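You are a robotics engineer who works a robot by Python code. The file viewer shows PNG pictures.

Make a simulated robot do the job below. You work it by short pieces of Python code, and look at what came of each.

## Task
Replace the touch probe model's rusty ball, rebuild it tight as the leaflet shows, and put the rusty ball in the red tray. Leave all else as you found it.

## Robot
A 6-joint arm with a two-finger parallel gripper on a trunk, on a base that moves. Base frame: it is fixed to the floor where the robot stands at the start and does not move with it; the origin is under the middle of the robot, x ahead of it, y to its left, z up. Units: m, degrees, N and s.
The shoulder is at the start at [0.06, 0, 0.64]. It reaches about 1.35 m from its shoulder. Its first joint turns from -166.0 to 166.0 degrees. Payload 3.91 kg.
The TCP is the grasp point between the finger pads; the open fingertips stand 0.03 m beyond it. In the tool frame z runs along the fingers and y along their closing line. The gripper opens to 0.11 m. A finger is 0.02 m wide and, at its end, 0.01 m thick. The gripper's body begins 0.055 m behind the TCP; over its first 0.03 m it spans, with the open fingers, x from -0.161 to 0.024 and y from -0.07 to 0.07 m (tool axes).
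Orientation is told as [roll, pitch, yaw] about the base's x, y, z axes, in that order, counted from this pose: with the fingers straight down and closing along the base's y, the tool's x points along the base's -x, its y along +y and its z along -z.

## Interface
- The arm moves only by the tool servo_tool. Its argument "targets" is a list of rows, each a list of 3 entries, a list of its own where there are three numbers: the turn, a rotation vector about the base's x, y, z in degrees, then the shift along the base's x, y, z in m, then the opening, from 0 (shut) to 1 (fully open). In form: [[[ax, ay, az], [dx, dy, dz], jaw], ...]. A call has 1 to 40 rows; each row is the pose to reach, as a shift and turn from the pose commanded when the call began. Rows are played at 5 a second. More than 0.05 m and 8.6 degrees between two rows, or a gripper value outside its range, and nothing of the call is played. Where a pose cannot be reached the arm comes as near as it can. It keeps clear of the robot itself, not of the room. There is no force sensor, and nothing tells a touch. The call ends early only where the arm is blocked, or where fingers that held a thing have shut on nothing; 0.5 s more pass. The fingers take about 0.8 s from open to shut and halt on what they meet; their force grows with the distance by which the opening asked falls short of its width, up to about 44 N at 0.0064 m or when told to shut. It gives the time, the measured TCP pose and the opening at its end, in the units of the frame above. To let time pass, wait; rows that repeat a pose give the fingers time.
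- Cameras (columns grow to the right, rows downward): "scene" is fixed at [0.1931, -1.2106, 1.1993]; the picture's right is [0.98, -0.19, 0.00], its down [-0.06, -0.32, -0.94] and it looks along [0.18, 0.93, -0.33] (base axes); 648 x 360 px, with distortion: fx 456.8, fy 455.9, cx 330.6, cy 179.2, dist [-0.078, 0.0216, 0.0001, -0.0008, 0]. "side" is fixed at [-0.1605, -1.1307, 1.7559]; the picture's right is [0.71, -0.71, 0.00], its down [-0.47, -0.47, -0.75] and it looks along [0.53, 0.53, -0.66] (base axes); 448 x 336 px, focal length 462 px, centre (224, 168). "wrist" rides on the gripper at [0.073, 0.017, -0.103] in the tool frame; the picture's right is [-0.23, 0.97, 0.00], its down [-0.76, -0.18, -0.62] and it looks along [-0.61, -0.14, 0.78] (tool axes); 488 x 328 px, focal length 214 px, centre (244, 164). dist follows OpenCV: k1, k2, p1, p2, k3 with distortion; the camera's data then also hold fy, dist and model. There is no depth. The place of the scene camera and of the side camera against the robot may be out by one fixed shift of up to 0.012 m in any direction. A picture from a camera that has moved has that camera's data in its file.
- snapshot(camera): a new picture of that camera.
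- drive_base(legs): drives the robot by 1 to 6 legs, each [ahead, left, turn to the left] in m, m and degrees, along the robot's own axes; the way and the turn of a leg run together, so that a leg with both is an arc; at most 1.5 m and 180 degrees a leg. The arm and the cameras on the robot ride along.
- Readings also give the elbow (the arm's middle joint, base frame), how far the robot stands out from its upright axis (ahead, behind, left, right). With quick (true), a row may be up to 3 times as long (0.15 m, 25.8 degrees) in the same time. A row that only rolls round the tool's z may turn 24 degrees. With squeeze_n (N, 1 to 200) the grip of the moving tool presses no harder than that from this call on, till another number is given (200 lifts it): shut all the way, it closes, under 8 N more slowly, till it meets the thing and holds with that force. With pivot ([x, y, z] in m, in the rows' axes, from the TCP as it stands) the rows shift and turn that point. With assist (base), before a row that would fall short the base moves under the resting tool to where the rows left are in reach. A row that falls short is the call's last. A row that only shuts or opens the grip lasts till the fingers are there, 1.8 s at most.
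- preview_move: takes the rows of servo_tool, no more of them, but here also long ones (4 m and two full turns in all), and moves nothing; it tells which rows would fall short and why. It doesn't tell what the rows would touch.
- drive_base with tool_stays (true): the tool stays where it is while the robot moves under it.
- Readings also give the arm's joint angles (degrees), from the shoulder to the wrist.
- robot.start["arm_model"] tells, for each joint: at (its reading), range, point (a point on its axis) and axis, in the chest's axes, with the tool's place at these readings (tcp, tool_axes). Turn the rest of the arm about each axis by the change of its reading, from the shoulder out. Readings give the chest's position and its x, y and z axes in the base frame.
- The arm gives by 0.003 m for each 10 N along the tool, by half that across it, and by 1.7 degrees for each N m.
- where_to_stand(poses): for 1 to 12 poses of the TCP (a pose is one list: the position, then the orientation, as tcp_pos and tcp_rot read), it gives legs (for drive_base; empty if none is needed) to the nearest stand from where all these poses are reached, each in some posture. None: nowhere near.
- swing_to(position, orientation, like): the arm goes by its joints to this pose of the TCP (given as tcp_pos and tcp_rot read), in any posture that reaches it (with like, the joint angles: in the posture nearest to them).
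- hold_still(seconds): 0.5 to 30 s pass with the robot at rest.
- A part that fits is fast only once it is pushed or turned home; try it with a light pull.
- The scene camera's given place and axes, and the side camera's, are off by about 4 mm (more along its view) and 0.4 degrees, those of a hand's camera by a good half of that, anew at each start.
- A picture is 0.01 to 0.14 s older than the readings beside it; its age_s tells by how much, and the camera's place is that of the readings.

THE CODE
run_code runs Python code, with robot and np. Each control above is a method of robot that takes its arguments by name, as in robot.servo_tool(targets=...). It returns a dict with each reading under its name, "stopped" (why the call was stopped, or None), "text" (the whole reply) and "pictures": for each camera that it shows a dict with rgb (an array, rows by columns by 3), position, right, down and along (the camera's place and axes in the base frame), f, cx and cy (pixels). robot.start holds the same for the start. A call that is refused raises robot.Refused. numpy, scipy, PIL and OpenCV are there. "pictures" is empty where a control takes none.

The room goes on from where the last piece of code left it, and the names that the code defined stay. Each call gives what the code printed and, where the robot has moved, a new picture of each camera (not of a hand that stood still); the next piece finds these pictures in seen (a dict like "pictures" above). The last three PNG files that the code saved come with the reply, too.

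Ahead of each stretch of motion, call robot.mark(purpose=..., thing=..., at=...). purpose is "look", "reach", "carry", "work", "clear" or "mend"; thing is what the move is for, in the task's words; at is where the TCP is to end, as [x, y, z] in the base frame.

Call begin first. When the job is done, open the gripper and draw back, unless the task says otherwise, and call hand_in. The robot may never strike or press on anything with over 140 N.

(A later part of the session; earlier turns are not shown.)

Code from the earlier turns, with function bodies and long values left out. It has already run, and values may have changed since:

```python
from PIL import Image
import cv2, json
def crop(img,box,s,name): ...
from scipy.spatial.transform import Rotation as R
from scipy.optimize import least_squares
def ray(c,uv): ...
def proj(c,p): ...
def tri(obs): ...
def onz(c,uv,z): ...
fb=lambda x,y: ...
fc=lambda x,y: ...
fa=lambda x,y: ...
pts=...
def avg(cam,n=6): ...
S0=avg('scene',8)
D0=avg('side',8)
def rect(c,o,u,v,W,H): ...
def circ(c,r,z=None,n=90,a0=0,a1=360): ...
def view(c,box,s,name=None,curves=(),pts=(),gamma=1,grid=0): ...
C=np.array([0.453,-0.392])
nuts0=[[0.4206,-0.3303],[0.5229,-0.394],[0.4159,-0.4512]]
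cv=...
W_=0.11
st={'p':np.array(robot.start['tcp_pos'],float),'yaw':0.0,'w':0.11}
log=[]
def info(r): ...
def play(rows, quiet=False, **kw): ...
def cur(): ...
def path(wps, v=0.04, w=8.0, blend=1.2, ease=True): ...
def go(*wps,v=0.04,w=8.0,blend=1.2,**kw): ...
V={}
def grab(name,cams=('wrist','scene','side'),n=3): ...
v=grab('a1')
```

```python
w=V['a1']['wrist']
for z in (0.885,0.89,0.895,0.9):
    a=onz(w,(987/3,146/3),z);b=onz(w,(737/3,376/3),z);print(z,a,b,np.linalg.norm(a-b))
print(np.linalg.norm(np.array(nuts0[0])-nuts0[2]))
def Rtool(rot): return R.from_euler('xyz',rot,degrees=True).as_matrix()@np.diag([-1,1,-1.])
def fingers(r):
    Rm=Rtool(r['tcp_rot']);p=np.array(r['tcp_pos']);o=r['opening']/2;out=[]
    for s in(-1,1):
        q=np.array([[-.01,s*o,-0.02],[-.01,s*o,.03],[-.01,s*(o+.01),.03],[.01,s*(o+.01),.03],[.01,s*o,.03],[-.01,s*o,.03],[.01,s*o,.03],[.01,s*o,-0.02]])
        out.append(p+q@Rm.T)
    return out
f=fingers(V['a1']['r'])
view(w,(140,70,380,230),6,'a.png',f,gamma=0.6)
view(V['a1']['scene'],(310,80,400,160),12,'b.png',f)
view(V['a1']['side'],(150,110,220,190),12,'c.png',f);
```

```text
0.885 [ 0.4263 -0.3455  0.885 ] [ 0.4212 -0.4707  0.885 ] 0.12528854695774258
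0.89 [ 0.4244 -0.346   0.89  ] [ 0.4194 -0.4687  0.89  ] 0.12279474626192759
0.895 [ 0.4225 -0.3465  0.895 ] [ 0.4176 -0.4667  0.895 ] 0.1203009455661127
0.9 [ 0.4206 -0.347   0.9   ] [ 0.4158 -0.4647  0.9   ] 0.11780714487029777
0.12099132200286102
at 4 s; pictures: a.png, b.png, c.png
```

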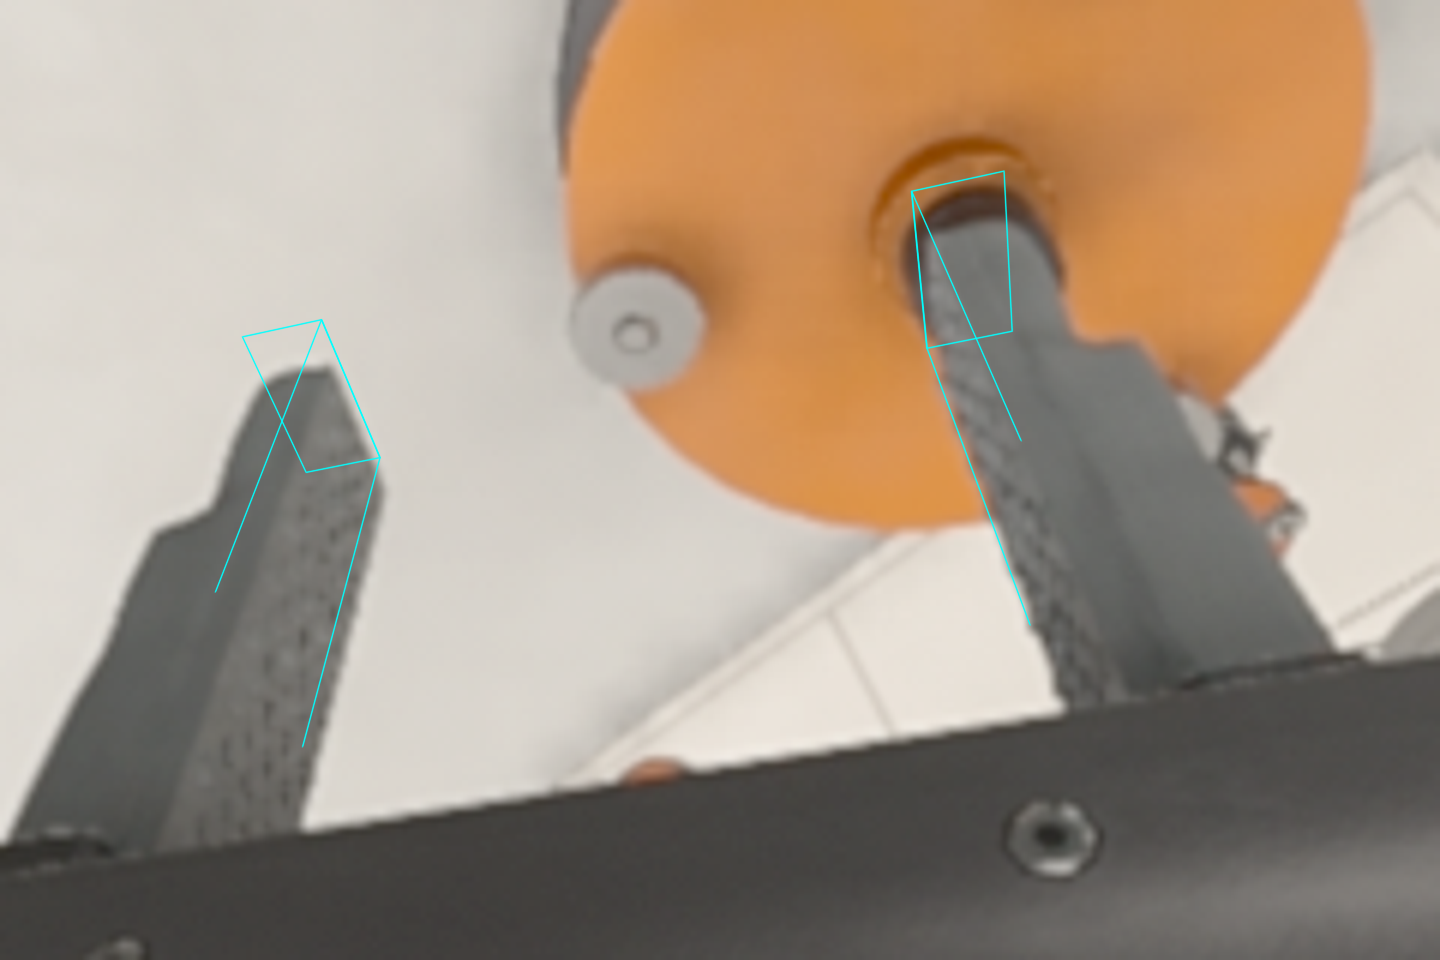

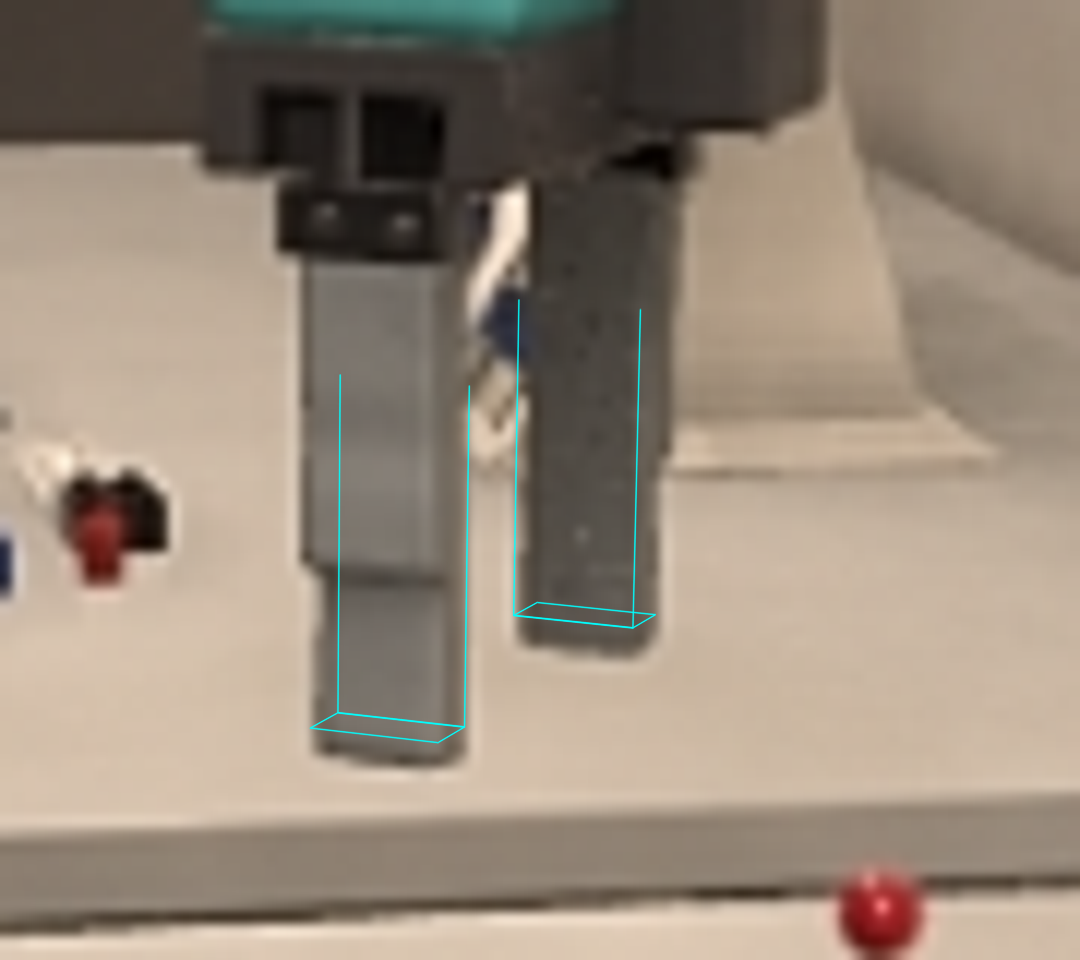

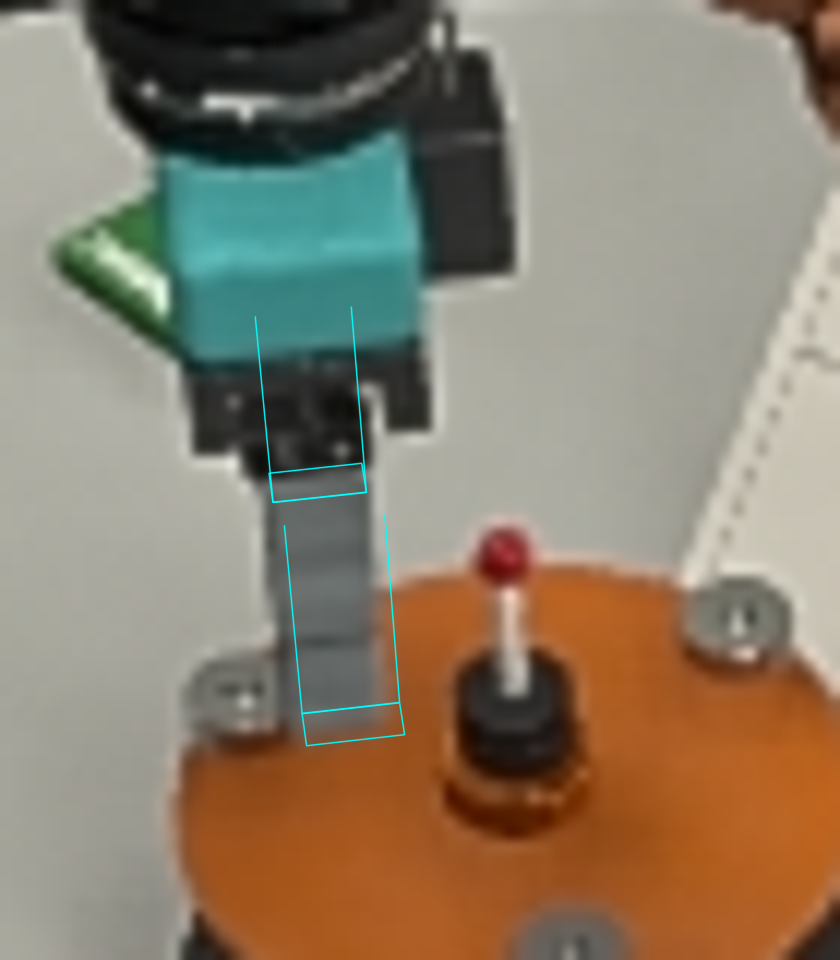

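```python
go((0.455,-0.402,1.005,-125,0.06))
v=grab('a2')
view(v['wrist'],(100,0,400,220),5,'a.png',grid=20);
f=fingers(v['r'])
view(v['scene'],(340,100,430,200),11,'b.png',f,grid=10)
view(v['side'],(150,110,230,200),12,'c.png',f,grid=10);
```

```text
t 7.0 tcp [0.4547, -0.4012, 1.0075] [-0.2, 0.2, -125.0] open 0.0602 j [45.6, -3.3, 0.0, 100.2, 0.1, 83.1, 79.4] stop None | cmd [ 0.455 -0.402  1.005] -125.0 0.06
at 7 s; pictures: scene, wrist, side, a.png, b.png, c.png
```

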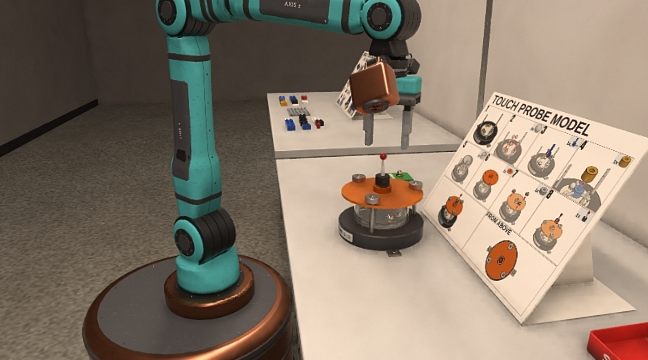

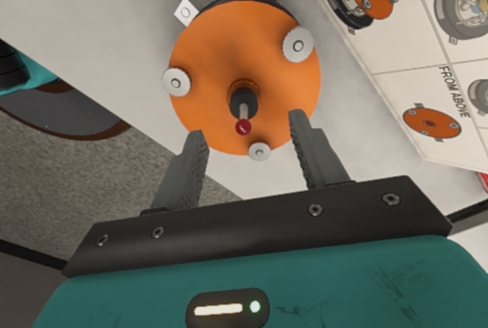

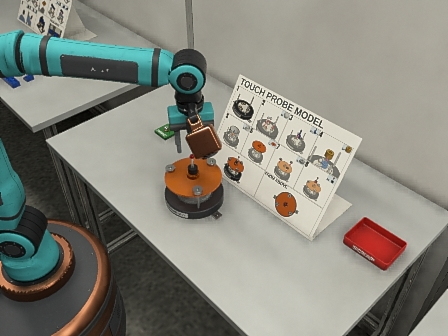

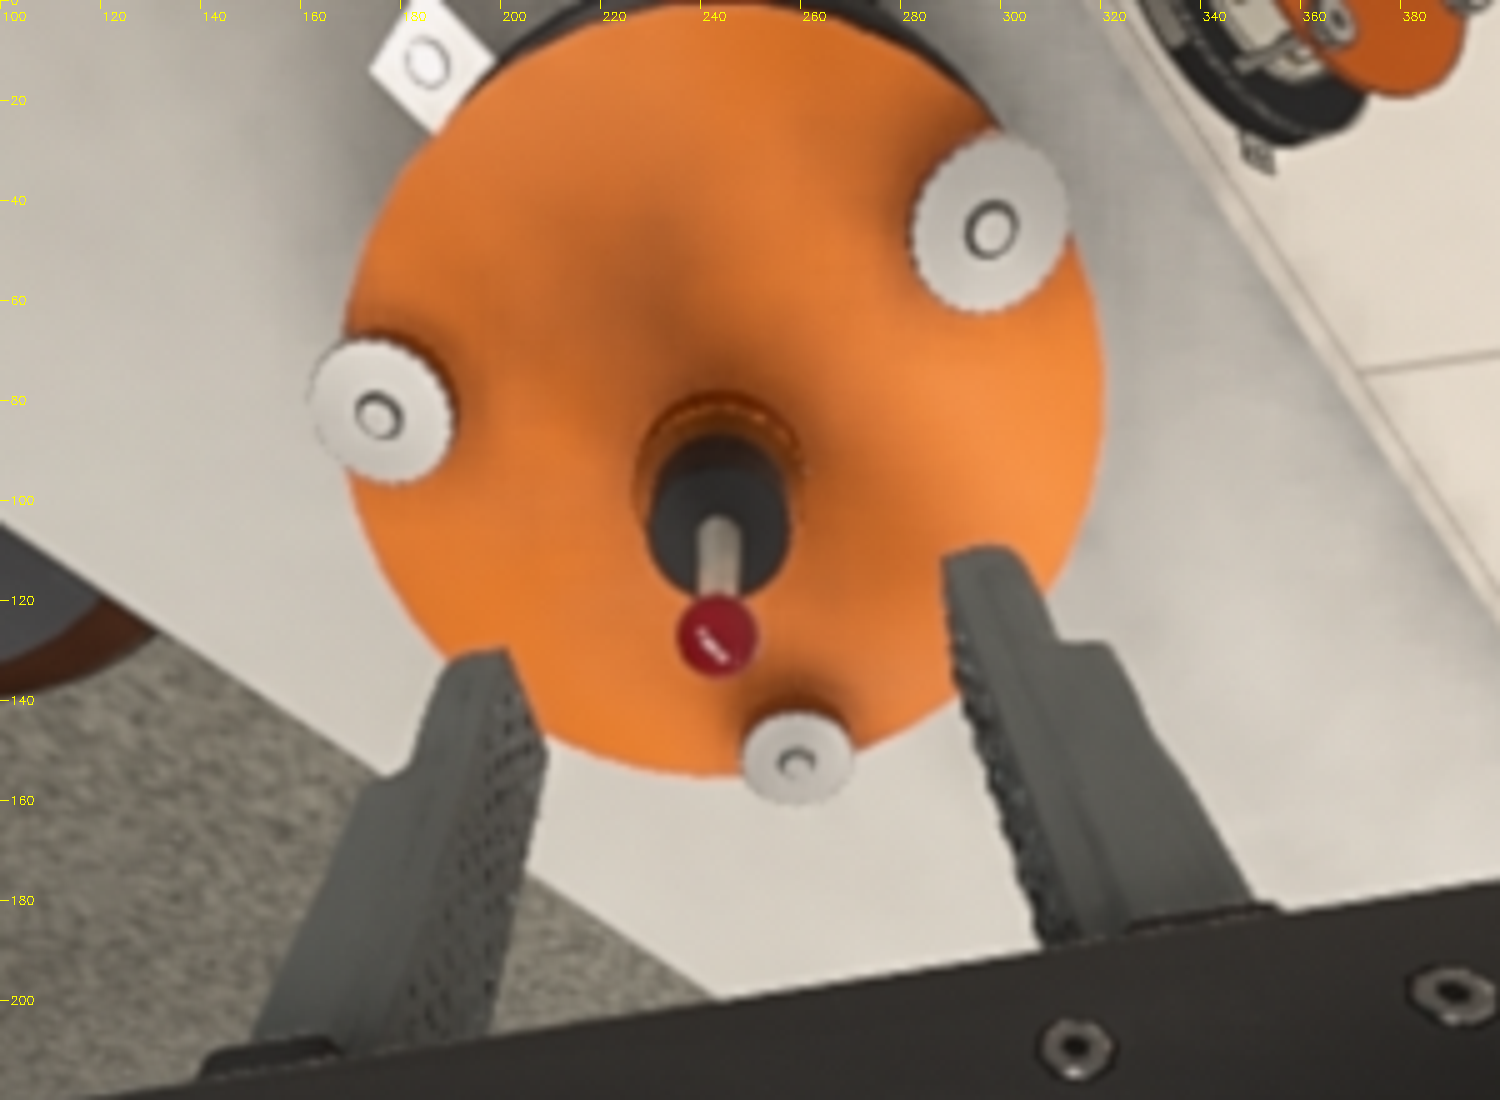

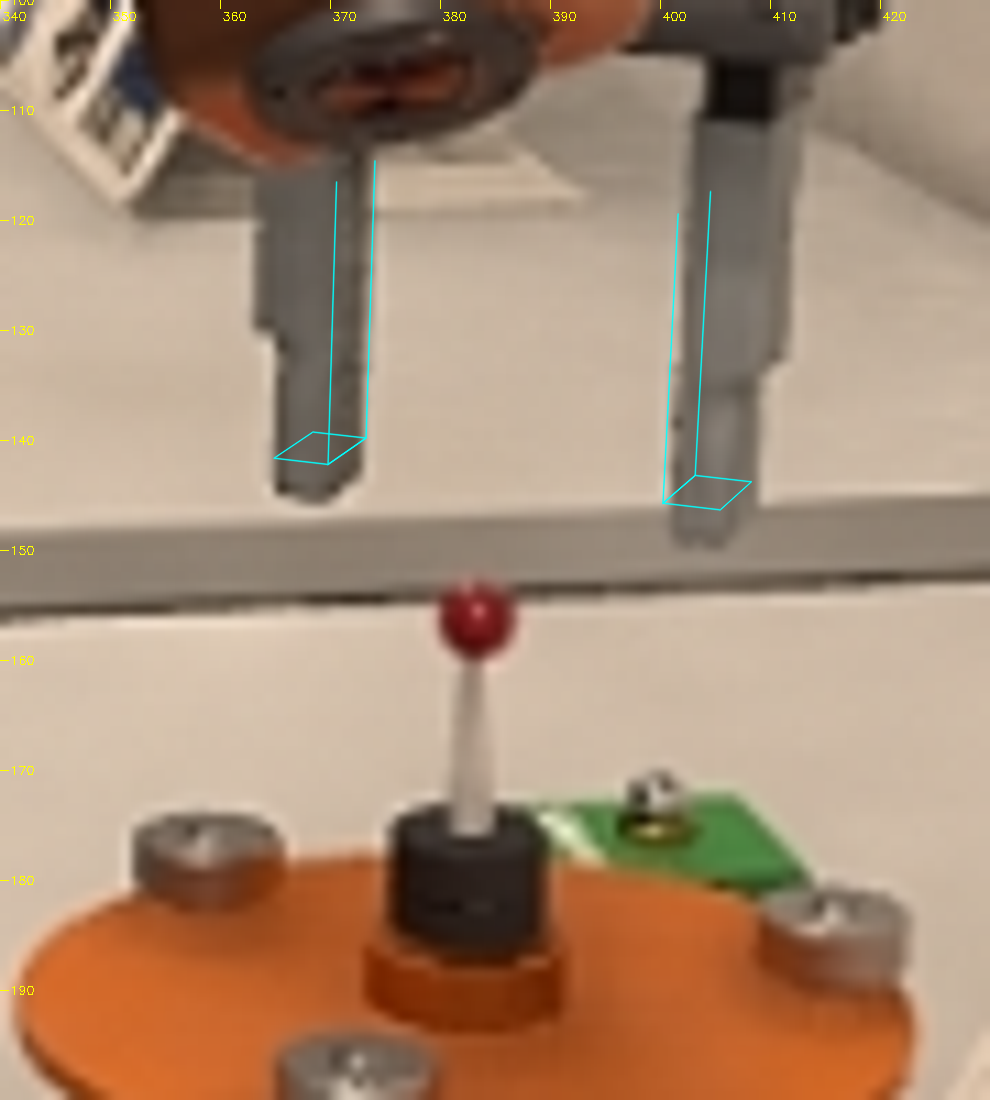

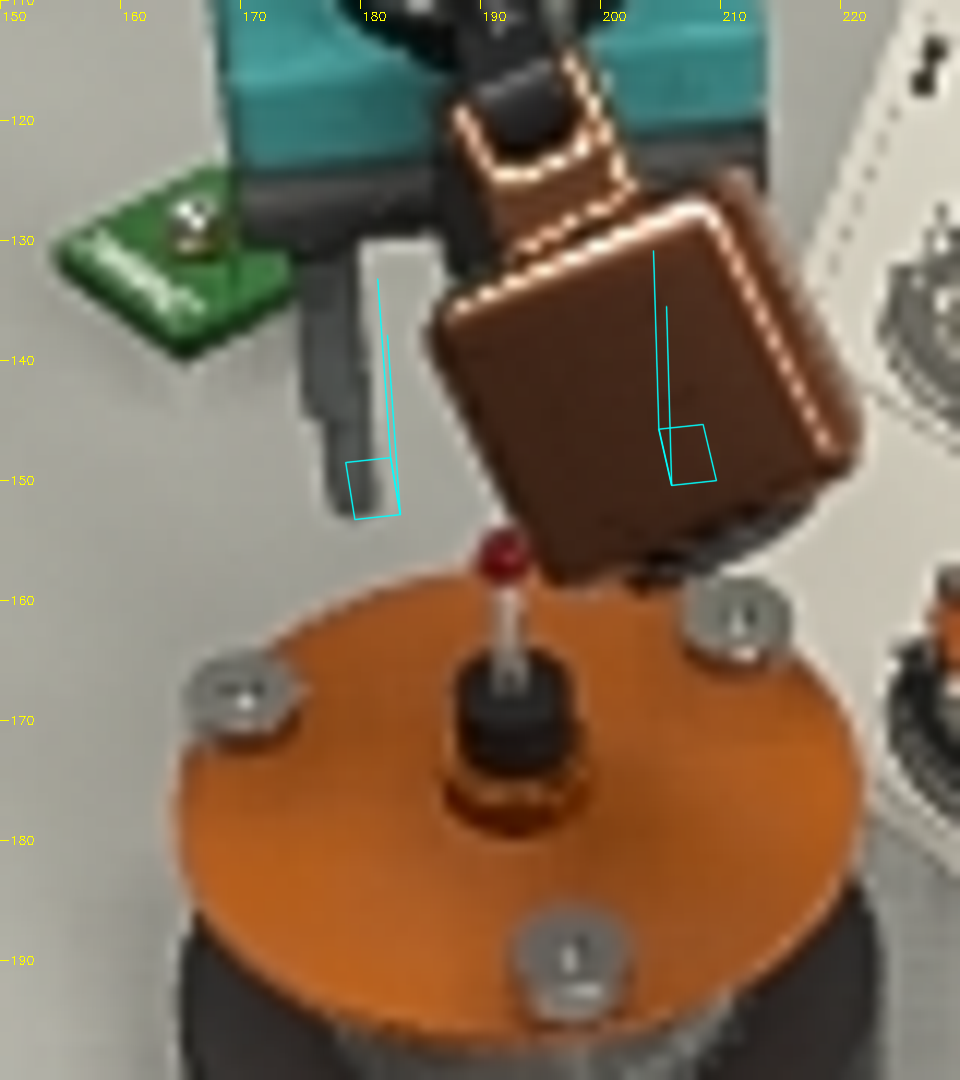

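```python
r=robot.snapshot(camera='wrist');print(r['text'])
def camR(c): 
    M=np.stack([c['right'],c['down'],c['along']],1);u,_,vt=np.linalg.svd(M);return u@vt
for k in ('start','a1','a2'):
    c=V[k]['wrist'];rr=V[k]['r'];Rm=Rtool(rr['tcp_rot'])
    print(k,Rm.T@(c['position']-rr['tcp_pos']),R.from_matrix(Rm.T@camR(c)).as_rotvec(degrees=True))
view(V['a2']['wrist'],(140,100,350,215),7,'a.png',gamma=0.6,grid=10)
view(V['a1']['wrist'],(225,5,385,165),7,'b.png',grid=10)
view(V['start']['wrist'],(90,90,440,230),4.2,'c.png',gamma=0.6,grid=10);
```

```text
taken
start [ 0.0721  0.0165 -0.1037] [-27.4773 -34.5613  98.6964]
a1 [ 0.0717  0.0166 -0.1059] [-27.3799 -34.6302  98.7557]
a2 [ 0.0722  0.0171 -0.1029] [-27.532  -34.6352  98.7279]
at 7 s; pictures: a.png, b.png, c.png
```

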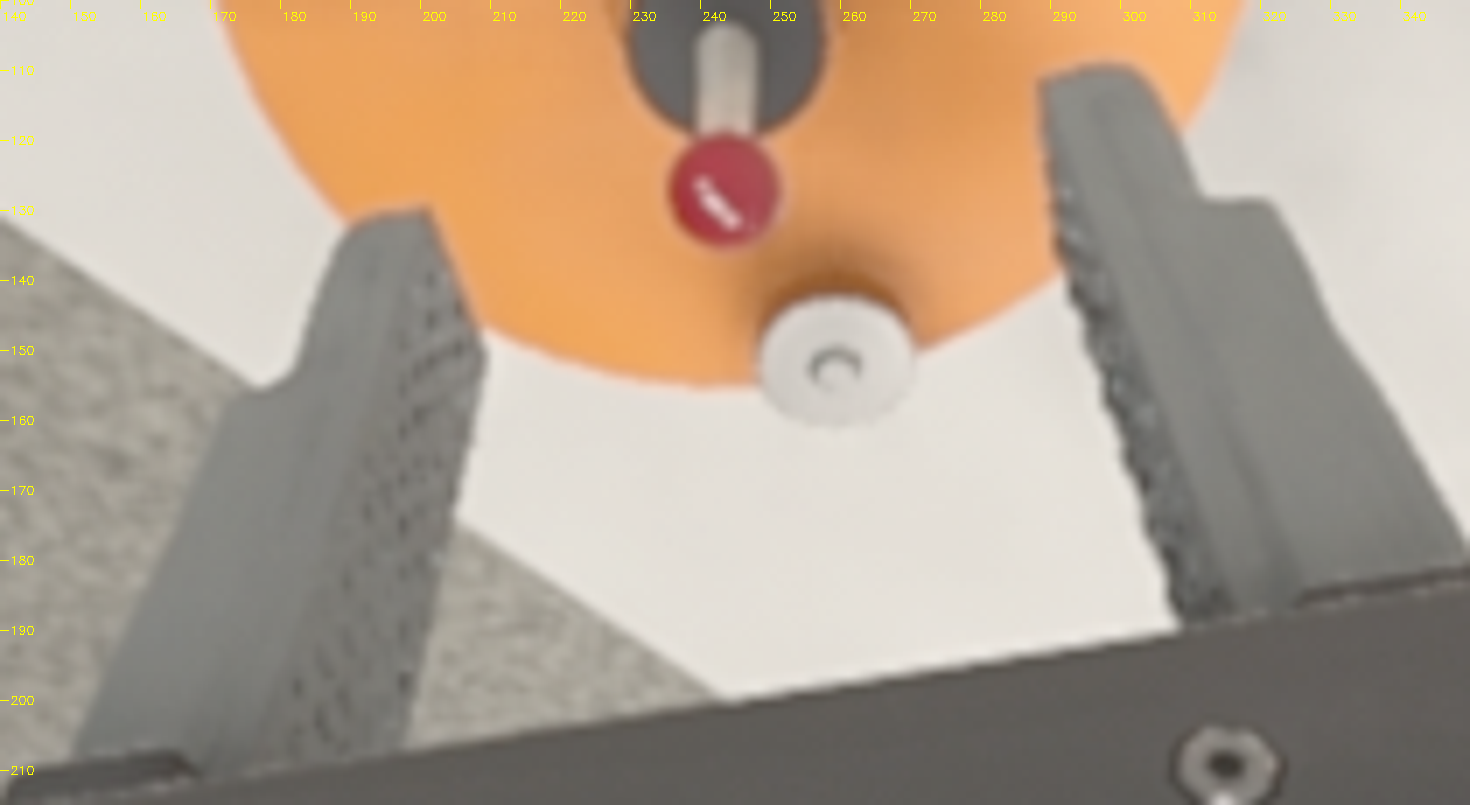

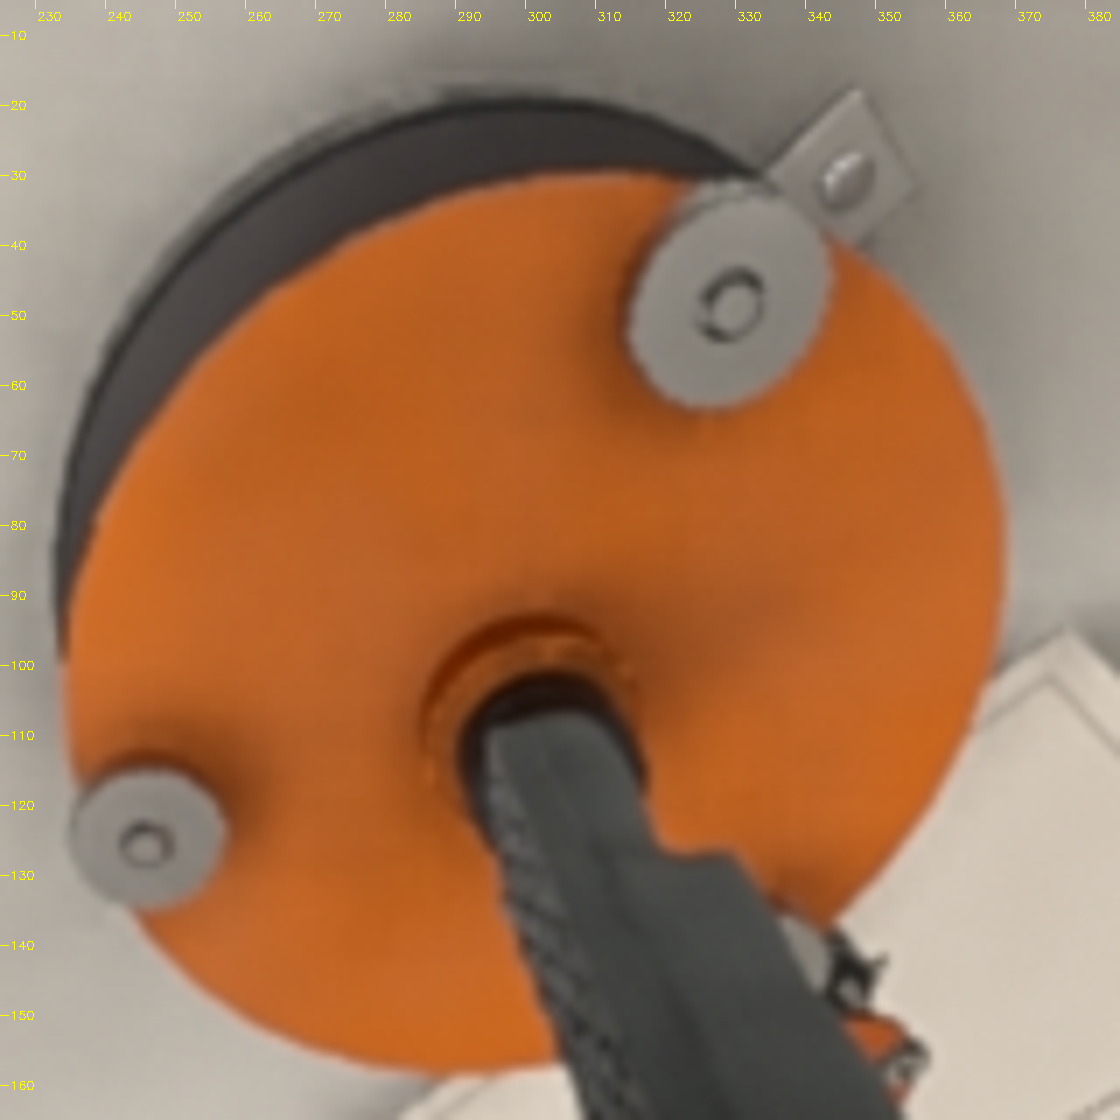

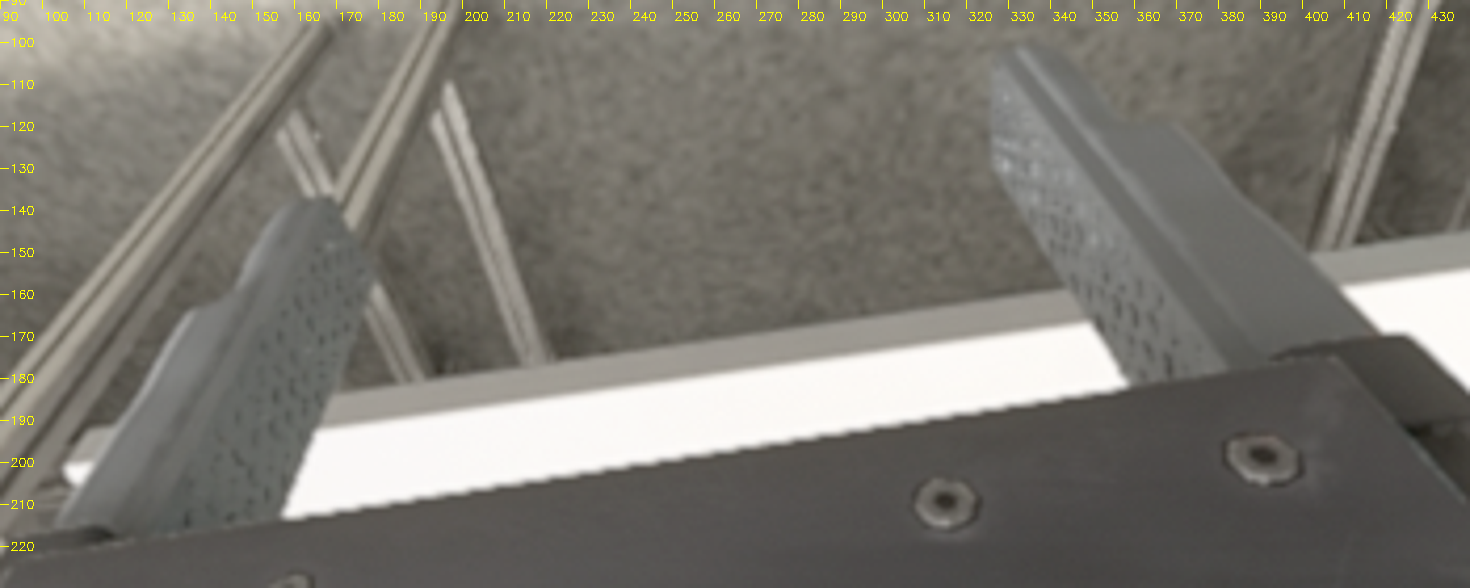

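```python
Rct=R.from_rotvec([-27.46,-34.61,98.73],degrees=True).as_matrix();tct=np.array([0.0725,0.0168,-0.1035])
def toolpose(k):
    c=V[k]['wrist'];Rt=camR(c)@Rct.T;return c['position']-Rt@tct,Rt
for k in V:
    p,Rt=toolpose(k);print(k,p,R.from_matrix(Rt@np.diag([-1,1,-1.])).as_euler('xyz',degrees=True),V[k]['r']['tcp_pos'],V[k]['r']['tcp_rot'],V[k]['st']['p'],V[k]['r']['chest position'],V[k]['r']['robot x, y, heading'])
class Par:
    def __init__(s): s.x={};s.x0={};s.sd={}
    def add(s,k,v,sd):
        if k not in s.x: s.x[k]=np.atleast_1d(np.array(v,float))
        s.x0[k]=np.atleast_1d(np.array(v,float));s.sd[k]=np.ones_like(s.x0[k])*sd
    def pack(s,keys): return np.concatenate([s.x[k] for k in keys])
    def unpack(s,v,keys):
        i=0
        for k in keys: n=len(s.x[k]);s.x[k]=v[i:i+n].copy();i+=n
B=Par();X=B.x
d=np.radians
B.add('wrist',np.zeros(6),[.003]*3+[d(.35)]*3)
B.add('scene',np.zeros(6),[.009]*3+[d(.5)]*3);B.add('side',np.zeros(6),[.009]*3+[d(.5)]*3)
def tp(k):
    p,Rt=TP[k];e=X.get('v_'+k,np.zeros(6));return p+e[:3],R.from_rotvec(e[3:]).as_matrix()@Rt
TP={}
def reg(k):
    p,Rt=toolpose(k);TP[k]=(p,Rt);B.add('v_'+k,np.zeros(6),[.0007]*3+[d(.08)]*3)
RS={'scene':camR(S0),'side':camR(D0)}
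def cam(k,n):
    c=dict(V[k][n]);e=X[n]
    if n=='wrist':
        p,Rt=tp(k);pos=p+Rt@(tct+e[:3]);M=Rt@R.from_rotvec(e[3:]).as_matrix()@Rct
    else: pos=c['position']+e[:3];M=R.from_rotvec(e[3:]).as_matrix()@RS[n]
    c.update(position=pos,right=M[:,0],down=M[:,1],along=M[:,2]);return c
for k in V: reg(k)
B.add('C',[.455,-.402],.02);B.add('Rp',.07,.005);B.add('a0',d(-2),.1);B.add('zp',.895,.02);B.add('zr',.955,.02)
B.add('tabL',[.457,-.306,.795],.02);B.add('tabN',[.453,-.498,.795],.02);B.add('nb',[.597,-.10,.814],.03)
B.add('fw',.009,.0007);B.add('fz',.0295,.001);B.add('fo',0,.0005)
def post(i,z=None):
    a=X['a0'][0]+i*2*np.pi/3;return np.array([*(X['C']+X['Rp'][0]*np.array([np.cos(a),np.sin(a)])),X['zp'][0] if z is None else z])
def fpt(k,sx,sy,out=0):
    def f():
        p,Rt=tp(k);return p+Rt@np.array([sx*X['fw'][0],sy*(V[k]['r']['opening']/2+X['fo'][0]+out),X['fz'][0]])
    return f
pR,pL,pN=[(lambda i=i:post(i)) for i in range(3)]
ruby=lambda:np.array([*X['C'],X['zr'][0]]);g=lambda k:(lambda:X[k])
O=[('a1','wrist',pL,(225+731/7,5+305/7),.3),('a1','wrist',pN,(225+147/7,5+846/7),.3),('a1','wrist',g('tabL'),(225+849/7,5+181/7),.5),
('a2','wrist',pL,(100+379/5,416/5),.3),('a2','wrist',pR,(100+992/5,229/5),.3),('a2','wrist',pN,(140+835/7,100+371/7),.3),('a2','wrist',ruby,(140+725/7,100+190/7),.3),('a2','wrist',g('tabL'),(100+427/5,63/5),.5),
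('a2','wrist',fpt('a2',1,-1),(140+429/7,100+205/7),.6),('a2','wrist',fpt('a2',-1,-1),(140+489/7,100+349/7),.8),('a2','wrist',fpt('a2',1,1),(140+1037/7,100+77/7),.6),
('a1','wrist',fpt('a1',1,-1),(140+331/6,70+364/6),.6),('a1','wrist',fpt('a1',-1,-1),(140+386/6,70+489/6),.8),('a1','wrist',fpt('a1',1,1),(225+484/7,5+725/7),.6),
('start','wrist',fpt('start',1,1),(90+992/4.2,90+52/4.2),1),('start','wrist',fpt('start',-1,1),(90+994/4.2,90+170/4.2),1),('start','wrist',fpt('start',1,-1),(90+330/4.2,90+195/4.2),1),
('a2','scene',fpt('a2',0,-1,.005),(340+319/11,100+489/11),.4),('a2','scene',fpt('a2',0,1,.005),(340+714/11,100+534/11),.4),('a2','side',fpt('a2',0,-1,.005),(150+351/12,110+490/12),.5),
('a1','scene',fpt('a1',0,-1,.005),(310+390/12,80+753/12),.4),('a1','scene',fpt('a1',0,1,.005),(310+588/12,80+645/12),.4),('a1','side',fpt('a1',0,-1,.01),(150+333/12,110+733/12),.7)]
for n,f in(('ruby',ruby),('nutL',pL),('nutR',pR),('nutN',pN),('newball',g('nb')),('tab',g('tabN'))):
    O+=[('start','scene',f,pts[n][0],.4),('start','side',f,pts[n][1],.4)]
E=[]
def resid():
    cs={};out=[]
    def gc(k,n):
        if (k,n) not in cs: cs[k,n]=cam(k,n)
        return cs[k,n]
    for k,n,f,uv,s in O: out.append((proj(gc(k,n),f())-uv)/s)
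    for k,n,f,uv,s in E: out.append(circres(gc(k,n),*f(),uv)/s)
    return np.concatenate(out)
def solve(keys=None,show=True):
    keys=keys or list(X)
    def F(v):
        B.unpack(v,keys);return np.concatenate([resid()]+[(X[k]-B.x0[k])/B.sd[k] for k in keys])
    s=least_squares(F,B.pack(keys),x_scale=np.concatenate([B.sd[k] for k in keys]),loss='soft_l1',f_scale=2,max_nfev=25);B.unpack(s.x,keys)
    sd=np.sqrt(np.diag(np.linalg.inv(s.jac.T@s.jac)));i=0
    print('cost',s.cost,len(s.fun))
    for k in keys:
        n=len(X[k])
        if show: print(k,np.round(X[k]*1000,1),'+-',np.round(sd[i:i+n]*1000,1))
        i+=n
solve()
print(np.round(resid().reshape(-1,2).T,1))
```

```text
start [ 0.053  -0.6064  0.9896] [0.127  0.1142 0.0483] [0.0526, -0.6062, 0.9894] [0.1, 0.1, 0.0] [ 0.0526 -0.6062  0.9894] [0.0602, -0.0016, 0.6393] [-0.0046, -0.0002, 0.1]
a1 [ 0.3794 -0.4258  1.0327] [ -0.2462   0.0435 -35.2388] [0.379, -0.4251, 1.0304] [-0.2, 0.0, -35.2] [ 0.38  -0.425  1.03 ] [0.0619, -0.0002, 0.6391] [-0.0046, -0.0002, 0.1]
a2 [ 0.4547 -0.4018  1.007 ] [  -0.1771    0.1374 -124.9983] [0.4547, -0.4012, 1.0075] [-0.2, 0.2, -125.0] [ 0.455 -0.402  1.005] [0.0621, -0.0002, 0.639] [-0.0046, -0.0002, 0.1]
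cost 10.536618317315327 124
wrist [ 2.5 -0.7 -1.2  0.6  7.5 -0.8] +- [0.9 0.6 1.3 2.7 4.1 3.6]
scene [-0.2  2.9  3.8  2.4 -0.6 -1.1] +- [3.8 5.8 4.3 4.9 4.  4.6]
side [ 3.9  0.2 -2.4  0.5  1.  -2.7] +- [5.9 6.6 6.7 5.1 5.  4.8]
v_start [ 0. -0.  0. -0.  0. -0.] +- [0.7 0.7 0.7 1.4 1.4 1.4]
v_a1 [ 0.   0.3 -0.1  0.   0.1 -0.2] +- [0.6 0.6 0.6 1.4 1.4 1.3]
v_a2 [-0.  -0.3  0.1  0.2 -0.1  0.3] +- [0.6 0.6 0.6 1.4 1.4 1.4]
C [ 448.5 -404.7] +- [0.6 0.6]
Rp [68.1] +- [0.4]
a0 [-38.5] +- [4.]
zp [901.1] +- [1.4]
zr [958.5] +- [1.3]
tabL [ 452.2 -307.6  803.5] +- [0.9 1.2 2.7]
tabN [ 446.  -499.8  803.4] +- [1.8 3.  3. ]
nb [ 587.8 -111.6  822.7] +- [3.4 6.  3.9]
fw [9.5] +- [0.3]
fz [29.7] +- [1.]
fo [0.5] +- [0.3]
[[ 0.4 -0.2 -0.2 -0.2 -0.1  0.6 -0.  -0.2 -0.1 -0.  -0.6  0.3  0.   0.5  0.  -0.6  0.1 -0.1 -0.4  0.2 -0.3  0.1  0.3  0.4  0.1  0.4  0.  -0.3 -0.2
   0.2 -0.3 -0.   0.   0.1 -0.1]
 [ 0.  -0.3  0.1 -0.  -0.2 -0.1  0.6 -0.1 -0.3  0.9 -0.3 -0.6  0.2  1.4  0.3 -2.6 -0.5 -0.4 -0.3  0.1  0.6 -0.9  0.   1.  -0.  -0.1  0.2  0.6  0.3
  -0.5 -0.5  0.1 -0.1  0.   0. ]]
at 7 s; pictures: none, as the robot has not moved
```

```python
C=X['C'].copy()
zl=0.889
cv=[circ(C,0.0795,zl),circ(C,0.0795,zl-.004,a0=180,a1=340),circ(C,0.0845,0.831,a0=160,a1=350),circ(C,0.0845,0.801,a0=160,a1=350),circ(C,0.018,zl),circ(C,0.018,zl+.009),circ(C,0.014,0.921),circ(C,0.014,0.901),circ(C,0.054,0.831,a0=160,a1=350)]
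for i in range(3): cv+=[circ(post(i),0.0135,zl+.011),circ(post(i),0.0135,zl,a0=160,a1=350)]
view(cam('a2','scene'),(325,140,435,265),9,'a.png',cv);view(cam('start','side'),(150,140,240,230),11,'b.png',cv);view(cam('a2','wrist'),(150,0,330,170),6.5,'c.png',cv);
```

```text
at 7 s; pictures: a.png, b.png, c.png
```

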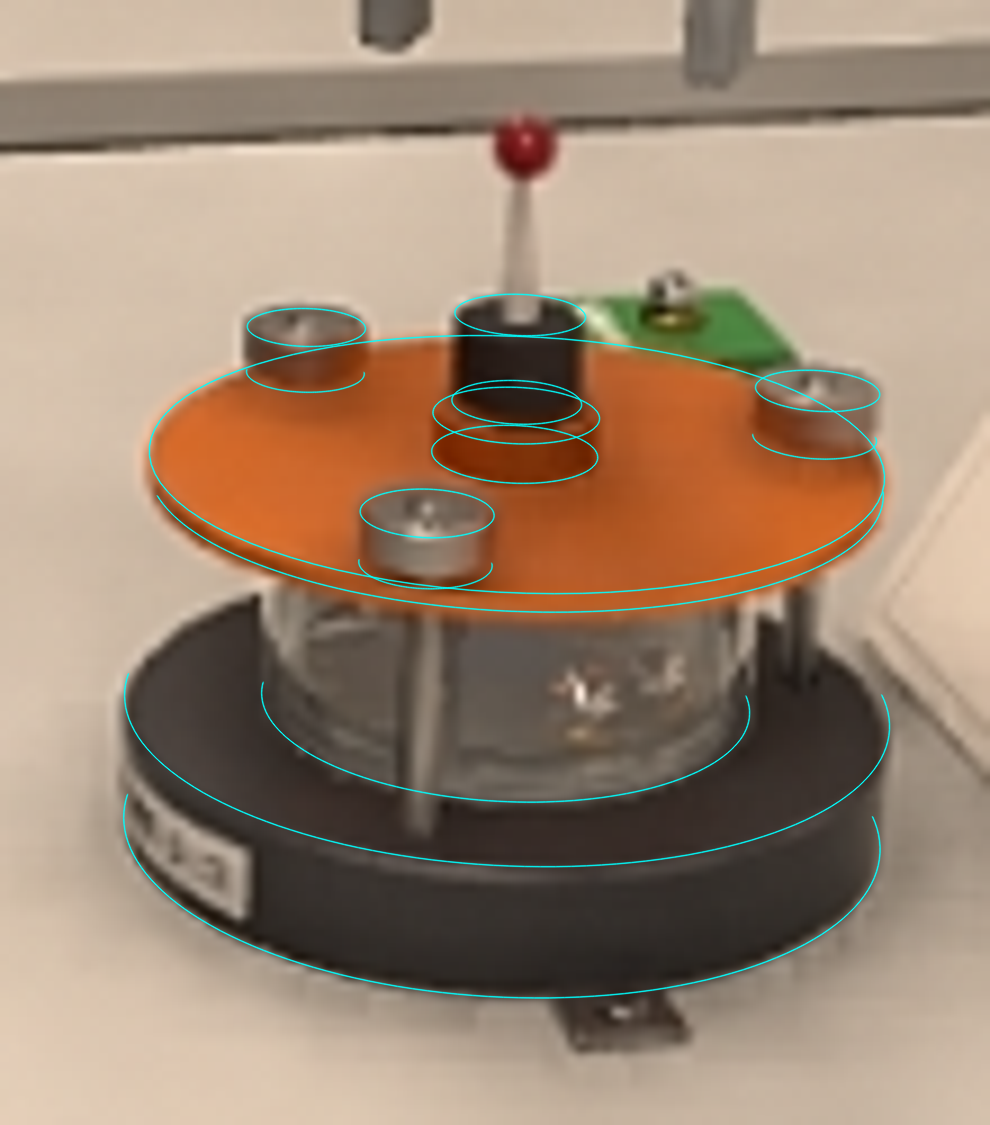

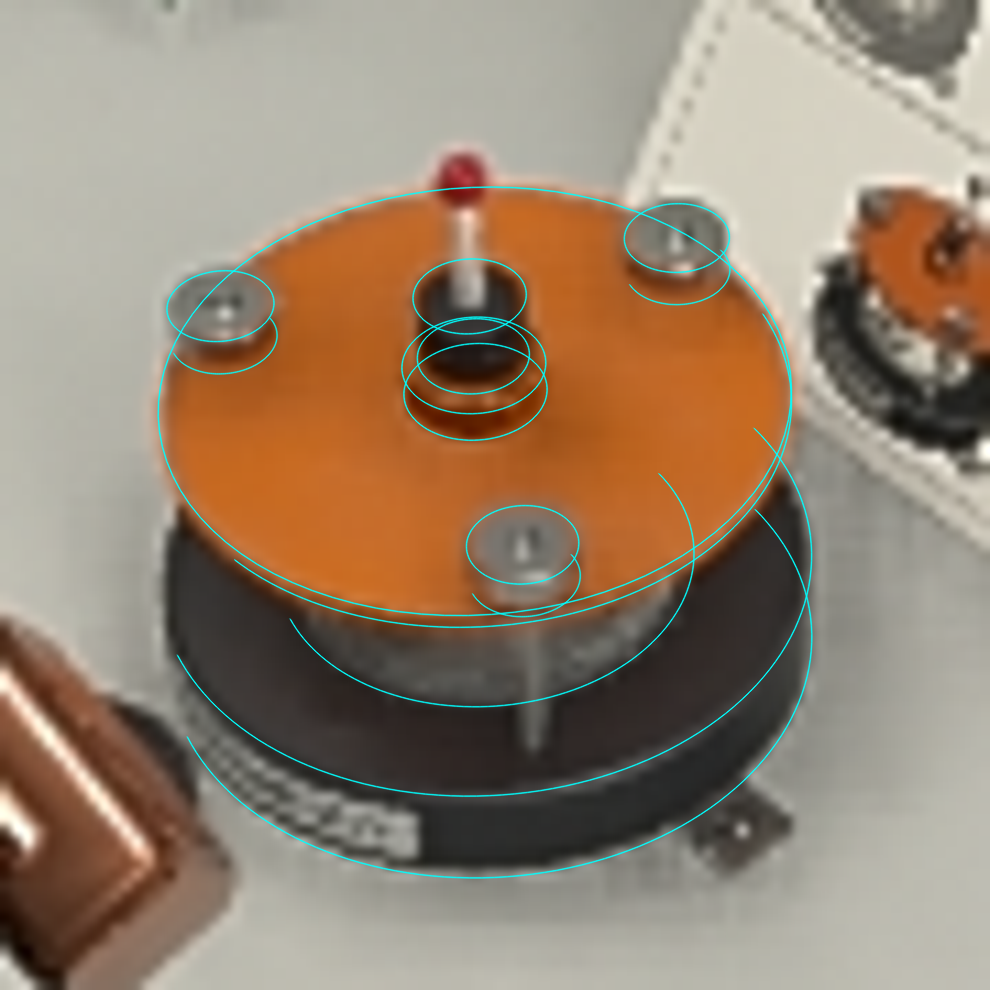

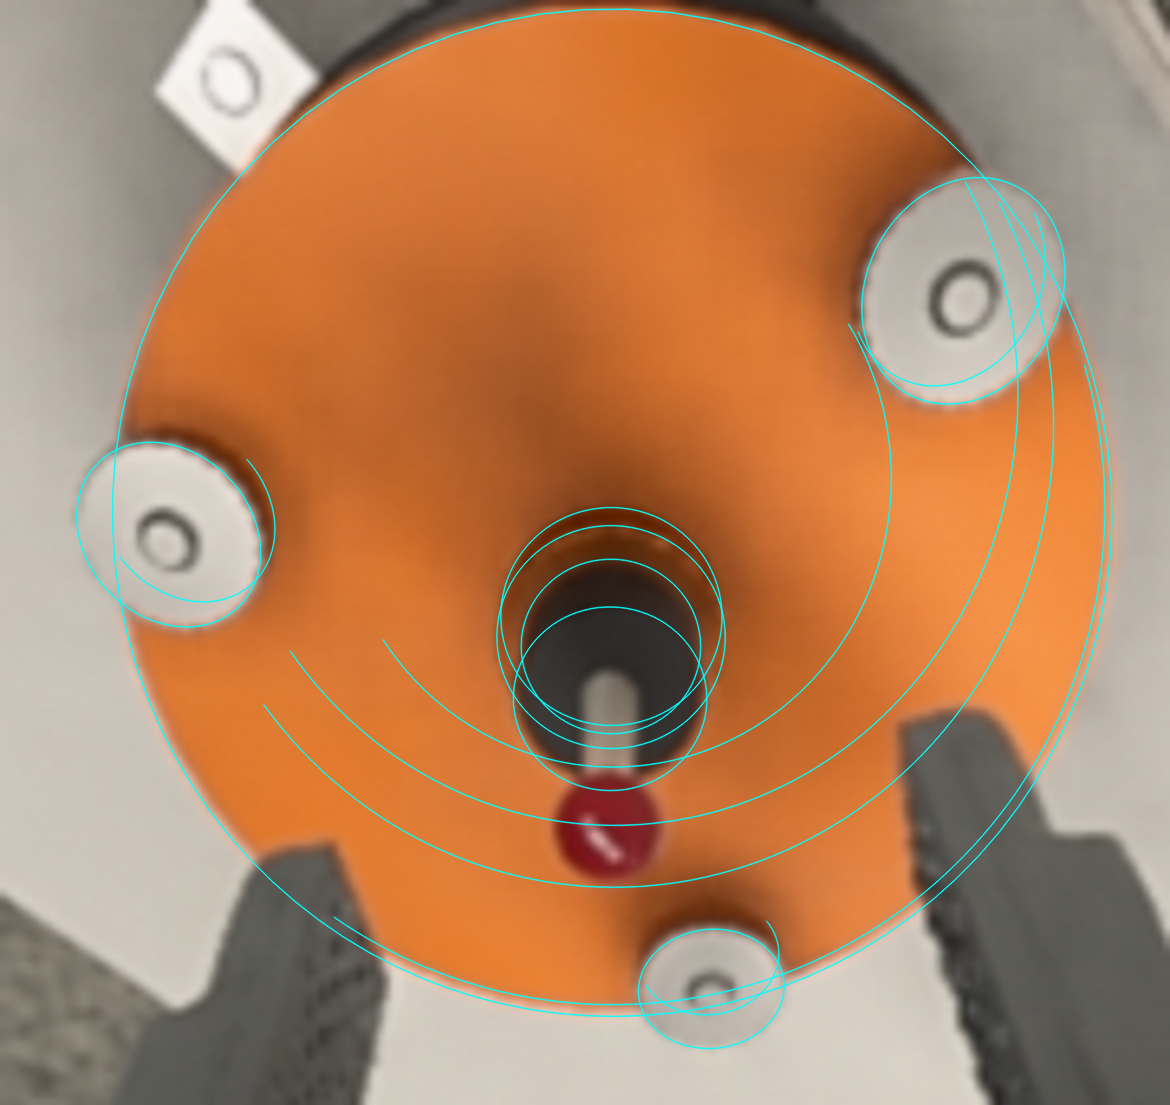

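```python
robot.mark(purpose='reach',thing='stylus',at=[0.4485,-0.4047,0.933])
go((0.4487,-0.4047,0.97,-130,0.05),(0.4487,-0.4047,0.933,-130,0.042,0.025))
def look(k,curves=(),wbox=(170,50,330,180),sbox=None,pts=(),gamma=0.8,fing=True):
    grab(k);reg(k);p,Rt=tp(k)
    print('camtool',p,R.from_matrix(Rt@np.diag([-1,1,-1.])).as_euler('xyz',degrees=True))
    r={'tcp_pos':p,'tcp_rot':R.from_matrix(Rt@np.diag([-1,1,-1.])).as_euler('xyz',degrees=True),'opening':V[k]['r']['opening']}
    cs=list(curves)+(fingers(r) if fing else [])
    view(cam(k,'wrist'),wbox,1000/(wbox[2]-wbox[0]),'a.png',cs,pts,gamma,10)
    if sbox is None:
        q=proj(cam(k,'scene'),p-[0,0,0.04]);sbox=(q[0]-45,q[1]-35,q[0]+45,q[1]+35)
    view(cam(k,'scene'),sbox,900/(sbox[2]-sbox[0]),'b.png',cs,pts,gamma,10)
def tcirc(k,r,z,xy=(0,0)):
    p,Rt=tp(k);return p+circ(xy,r,z)@Rt.T
look('a3',[circ(C,0.0135,0.920),circ(C,0.0135,0.902),circ(C,0.018,0.8875)],wbox=(120,0,380,200))
```

```text
t 8.7 tcp [0.4477, -0.4052, 0.9357] [-0.1, 0.2, -129.9] open 0.0407 j [46.3, -2.8, 0.0, 107.3, 0.1, 75.5, 83.6] stop None | cmd [ 0.4487 -0.4047  0.933 ] -130.0 0.042
camtool [ 0.4495 -0.4043  0.9334] [  -0.0885    0.2124 -129.8602]
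at 9 s; pictures: scene, wrist, side, a.png, b.png
```

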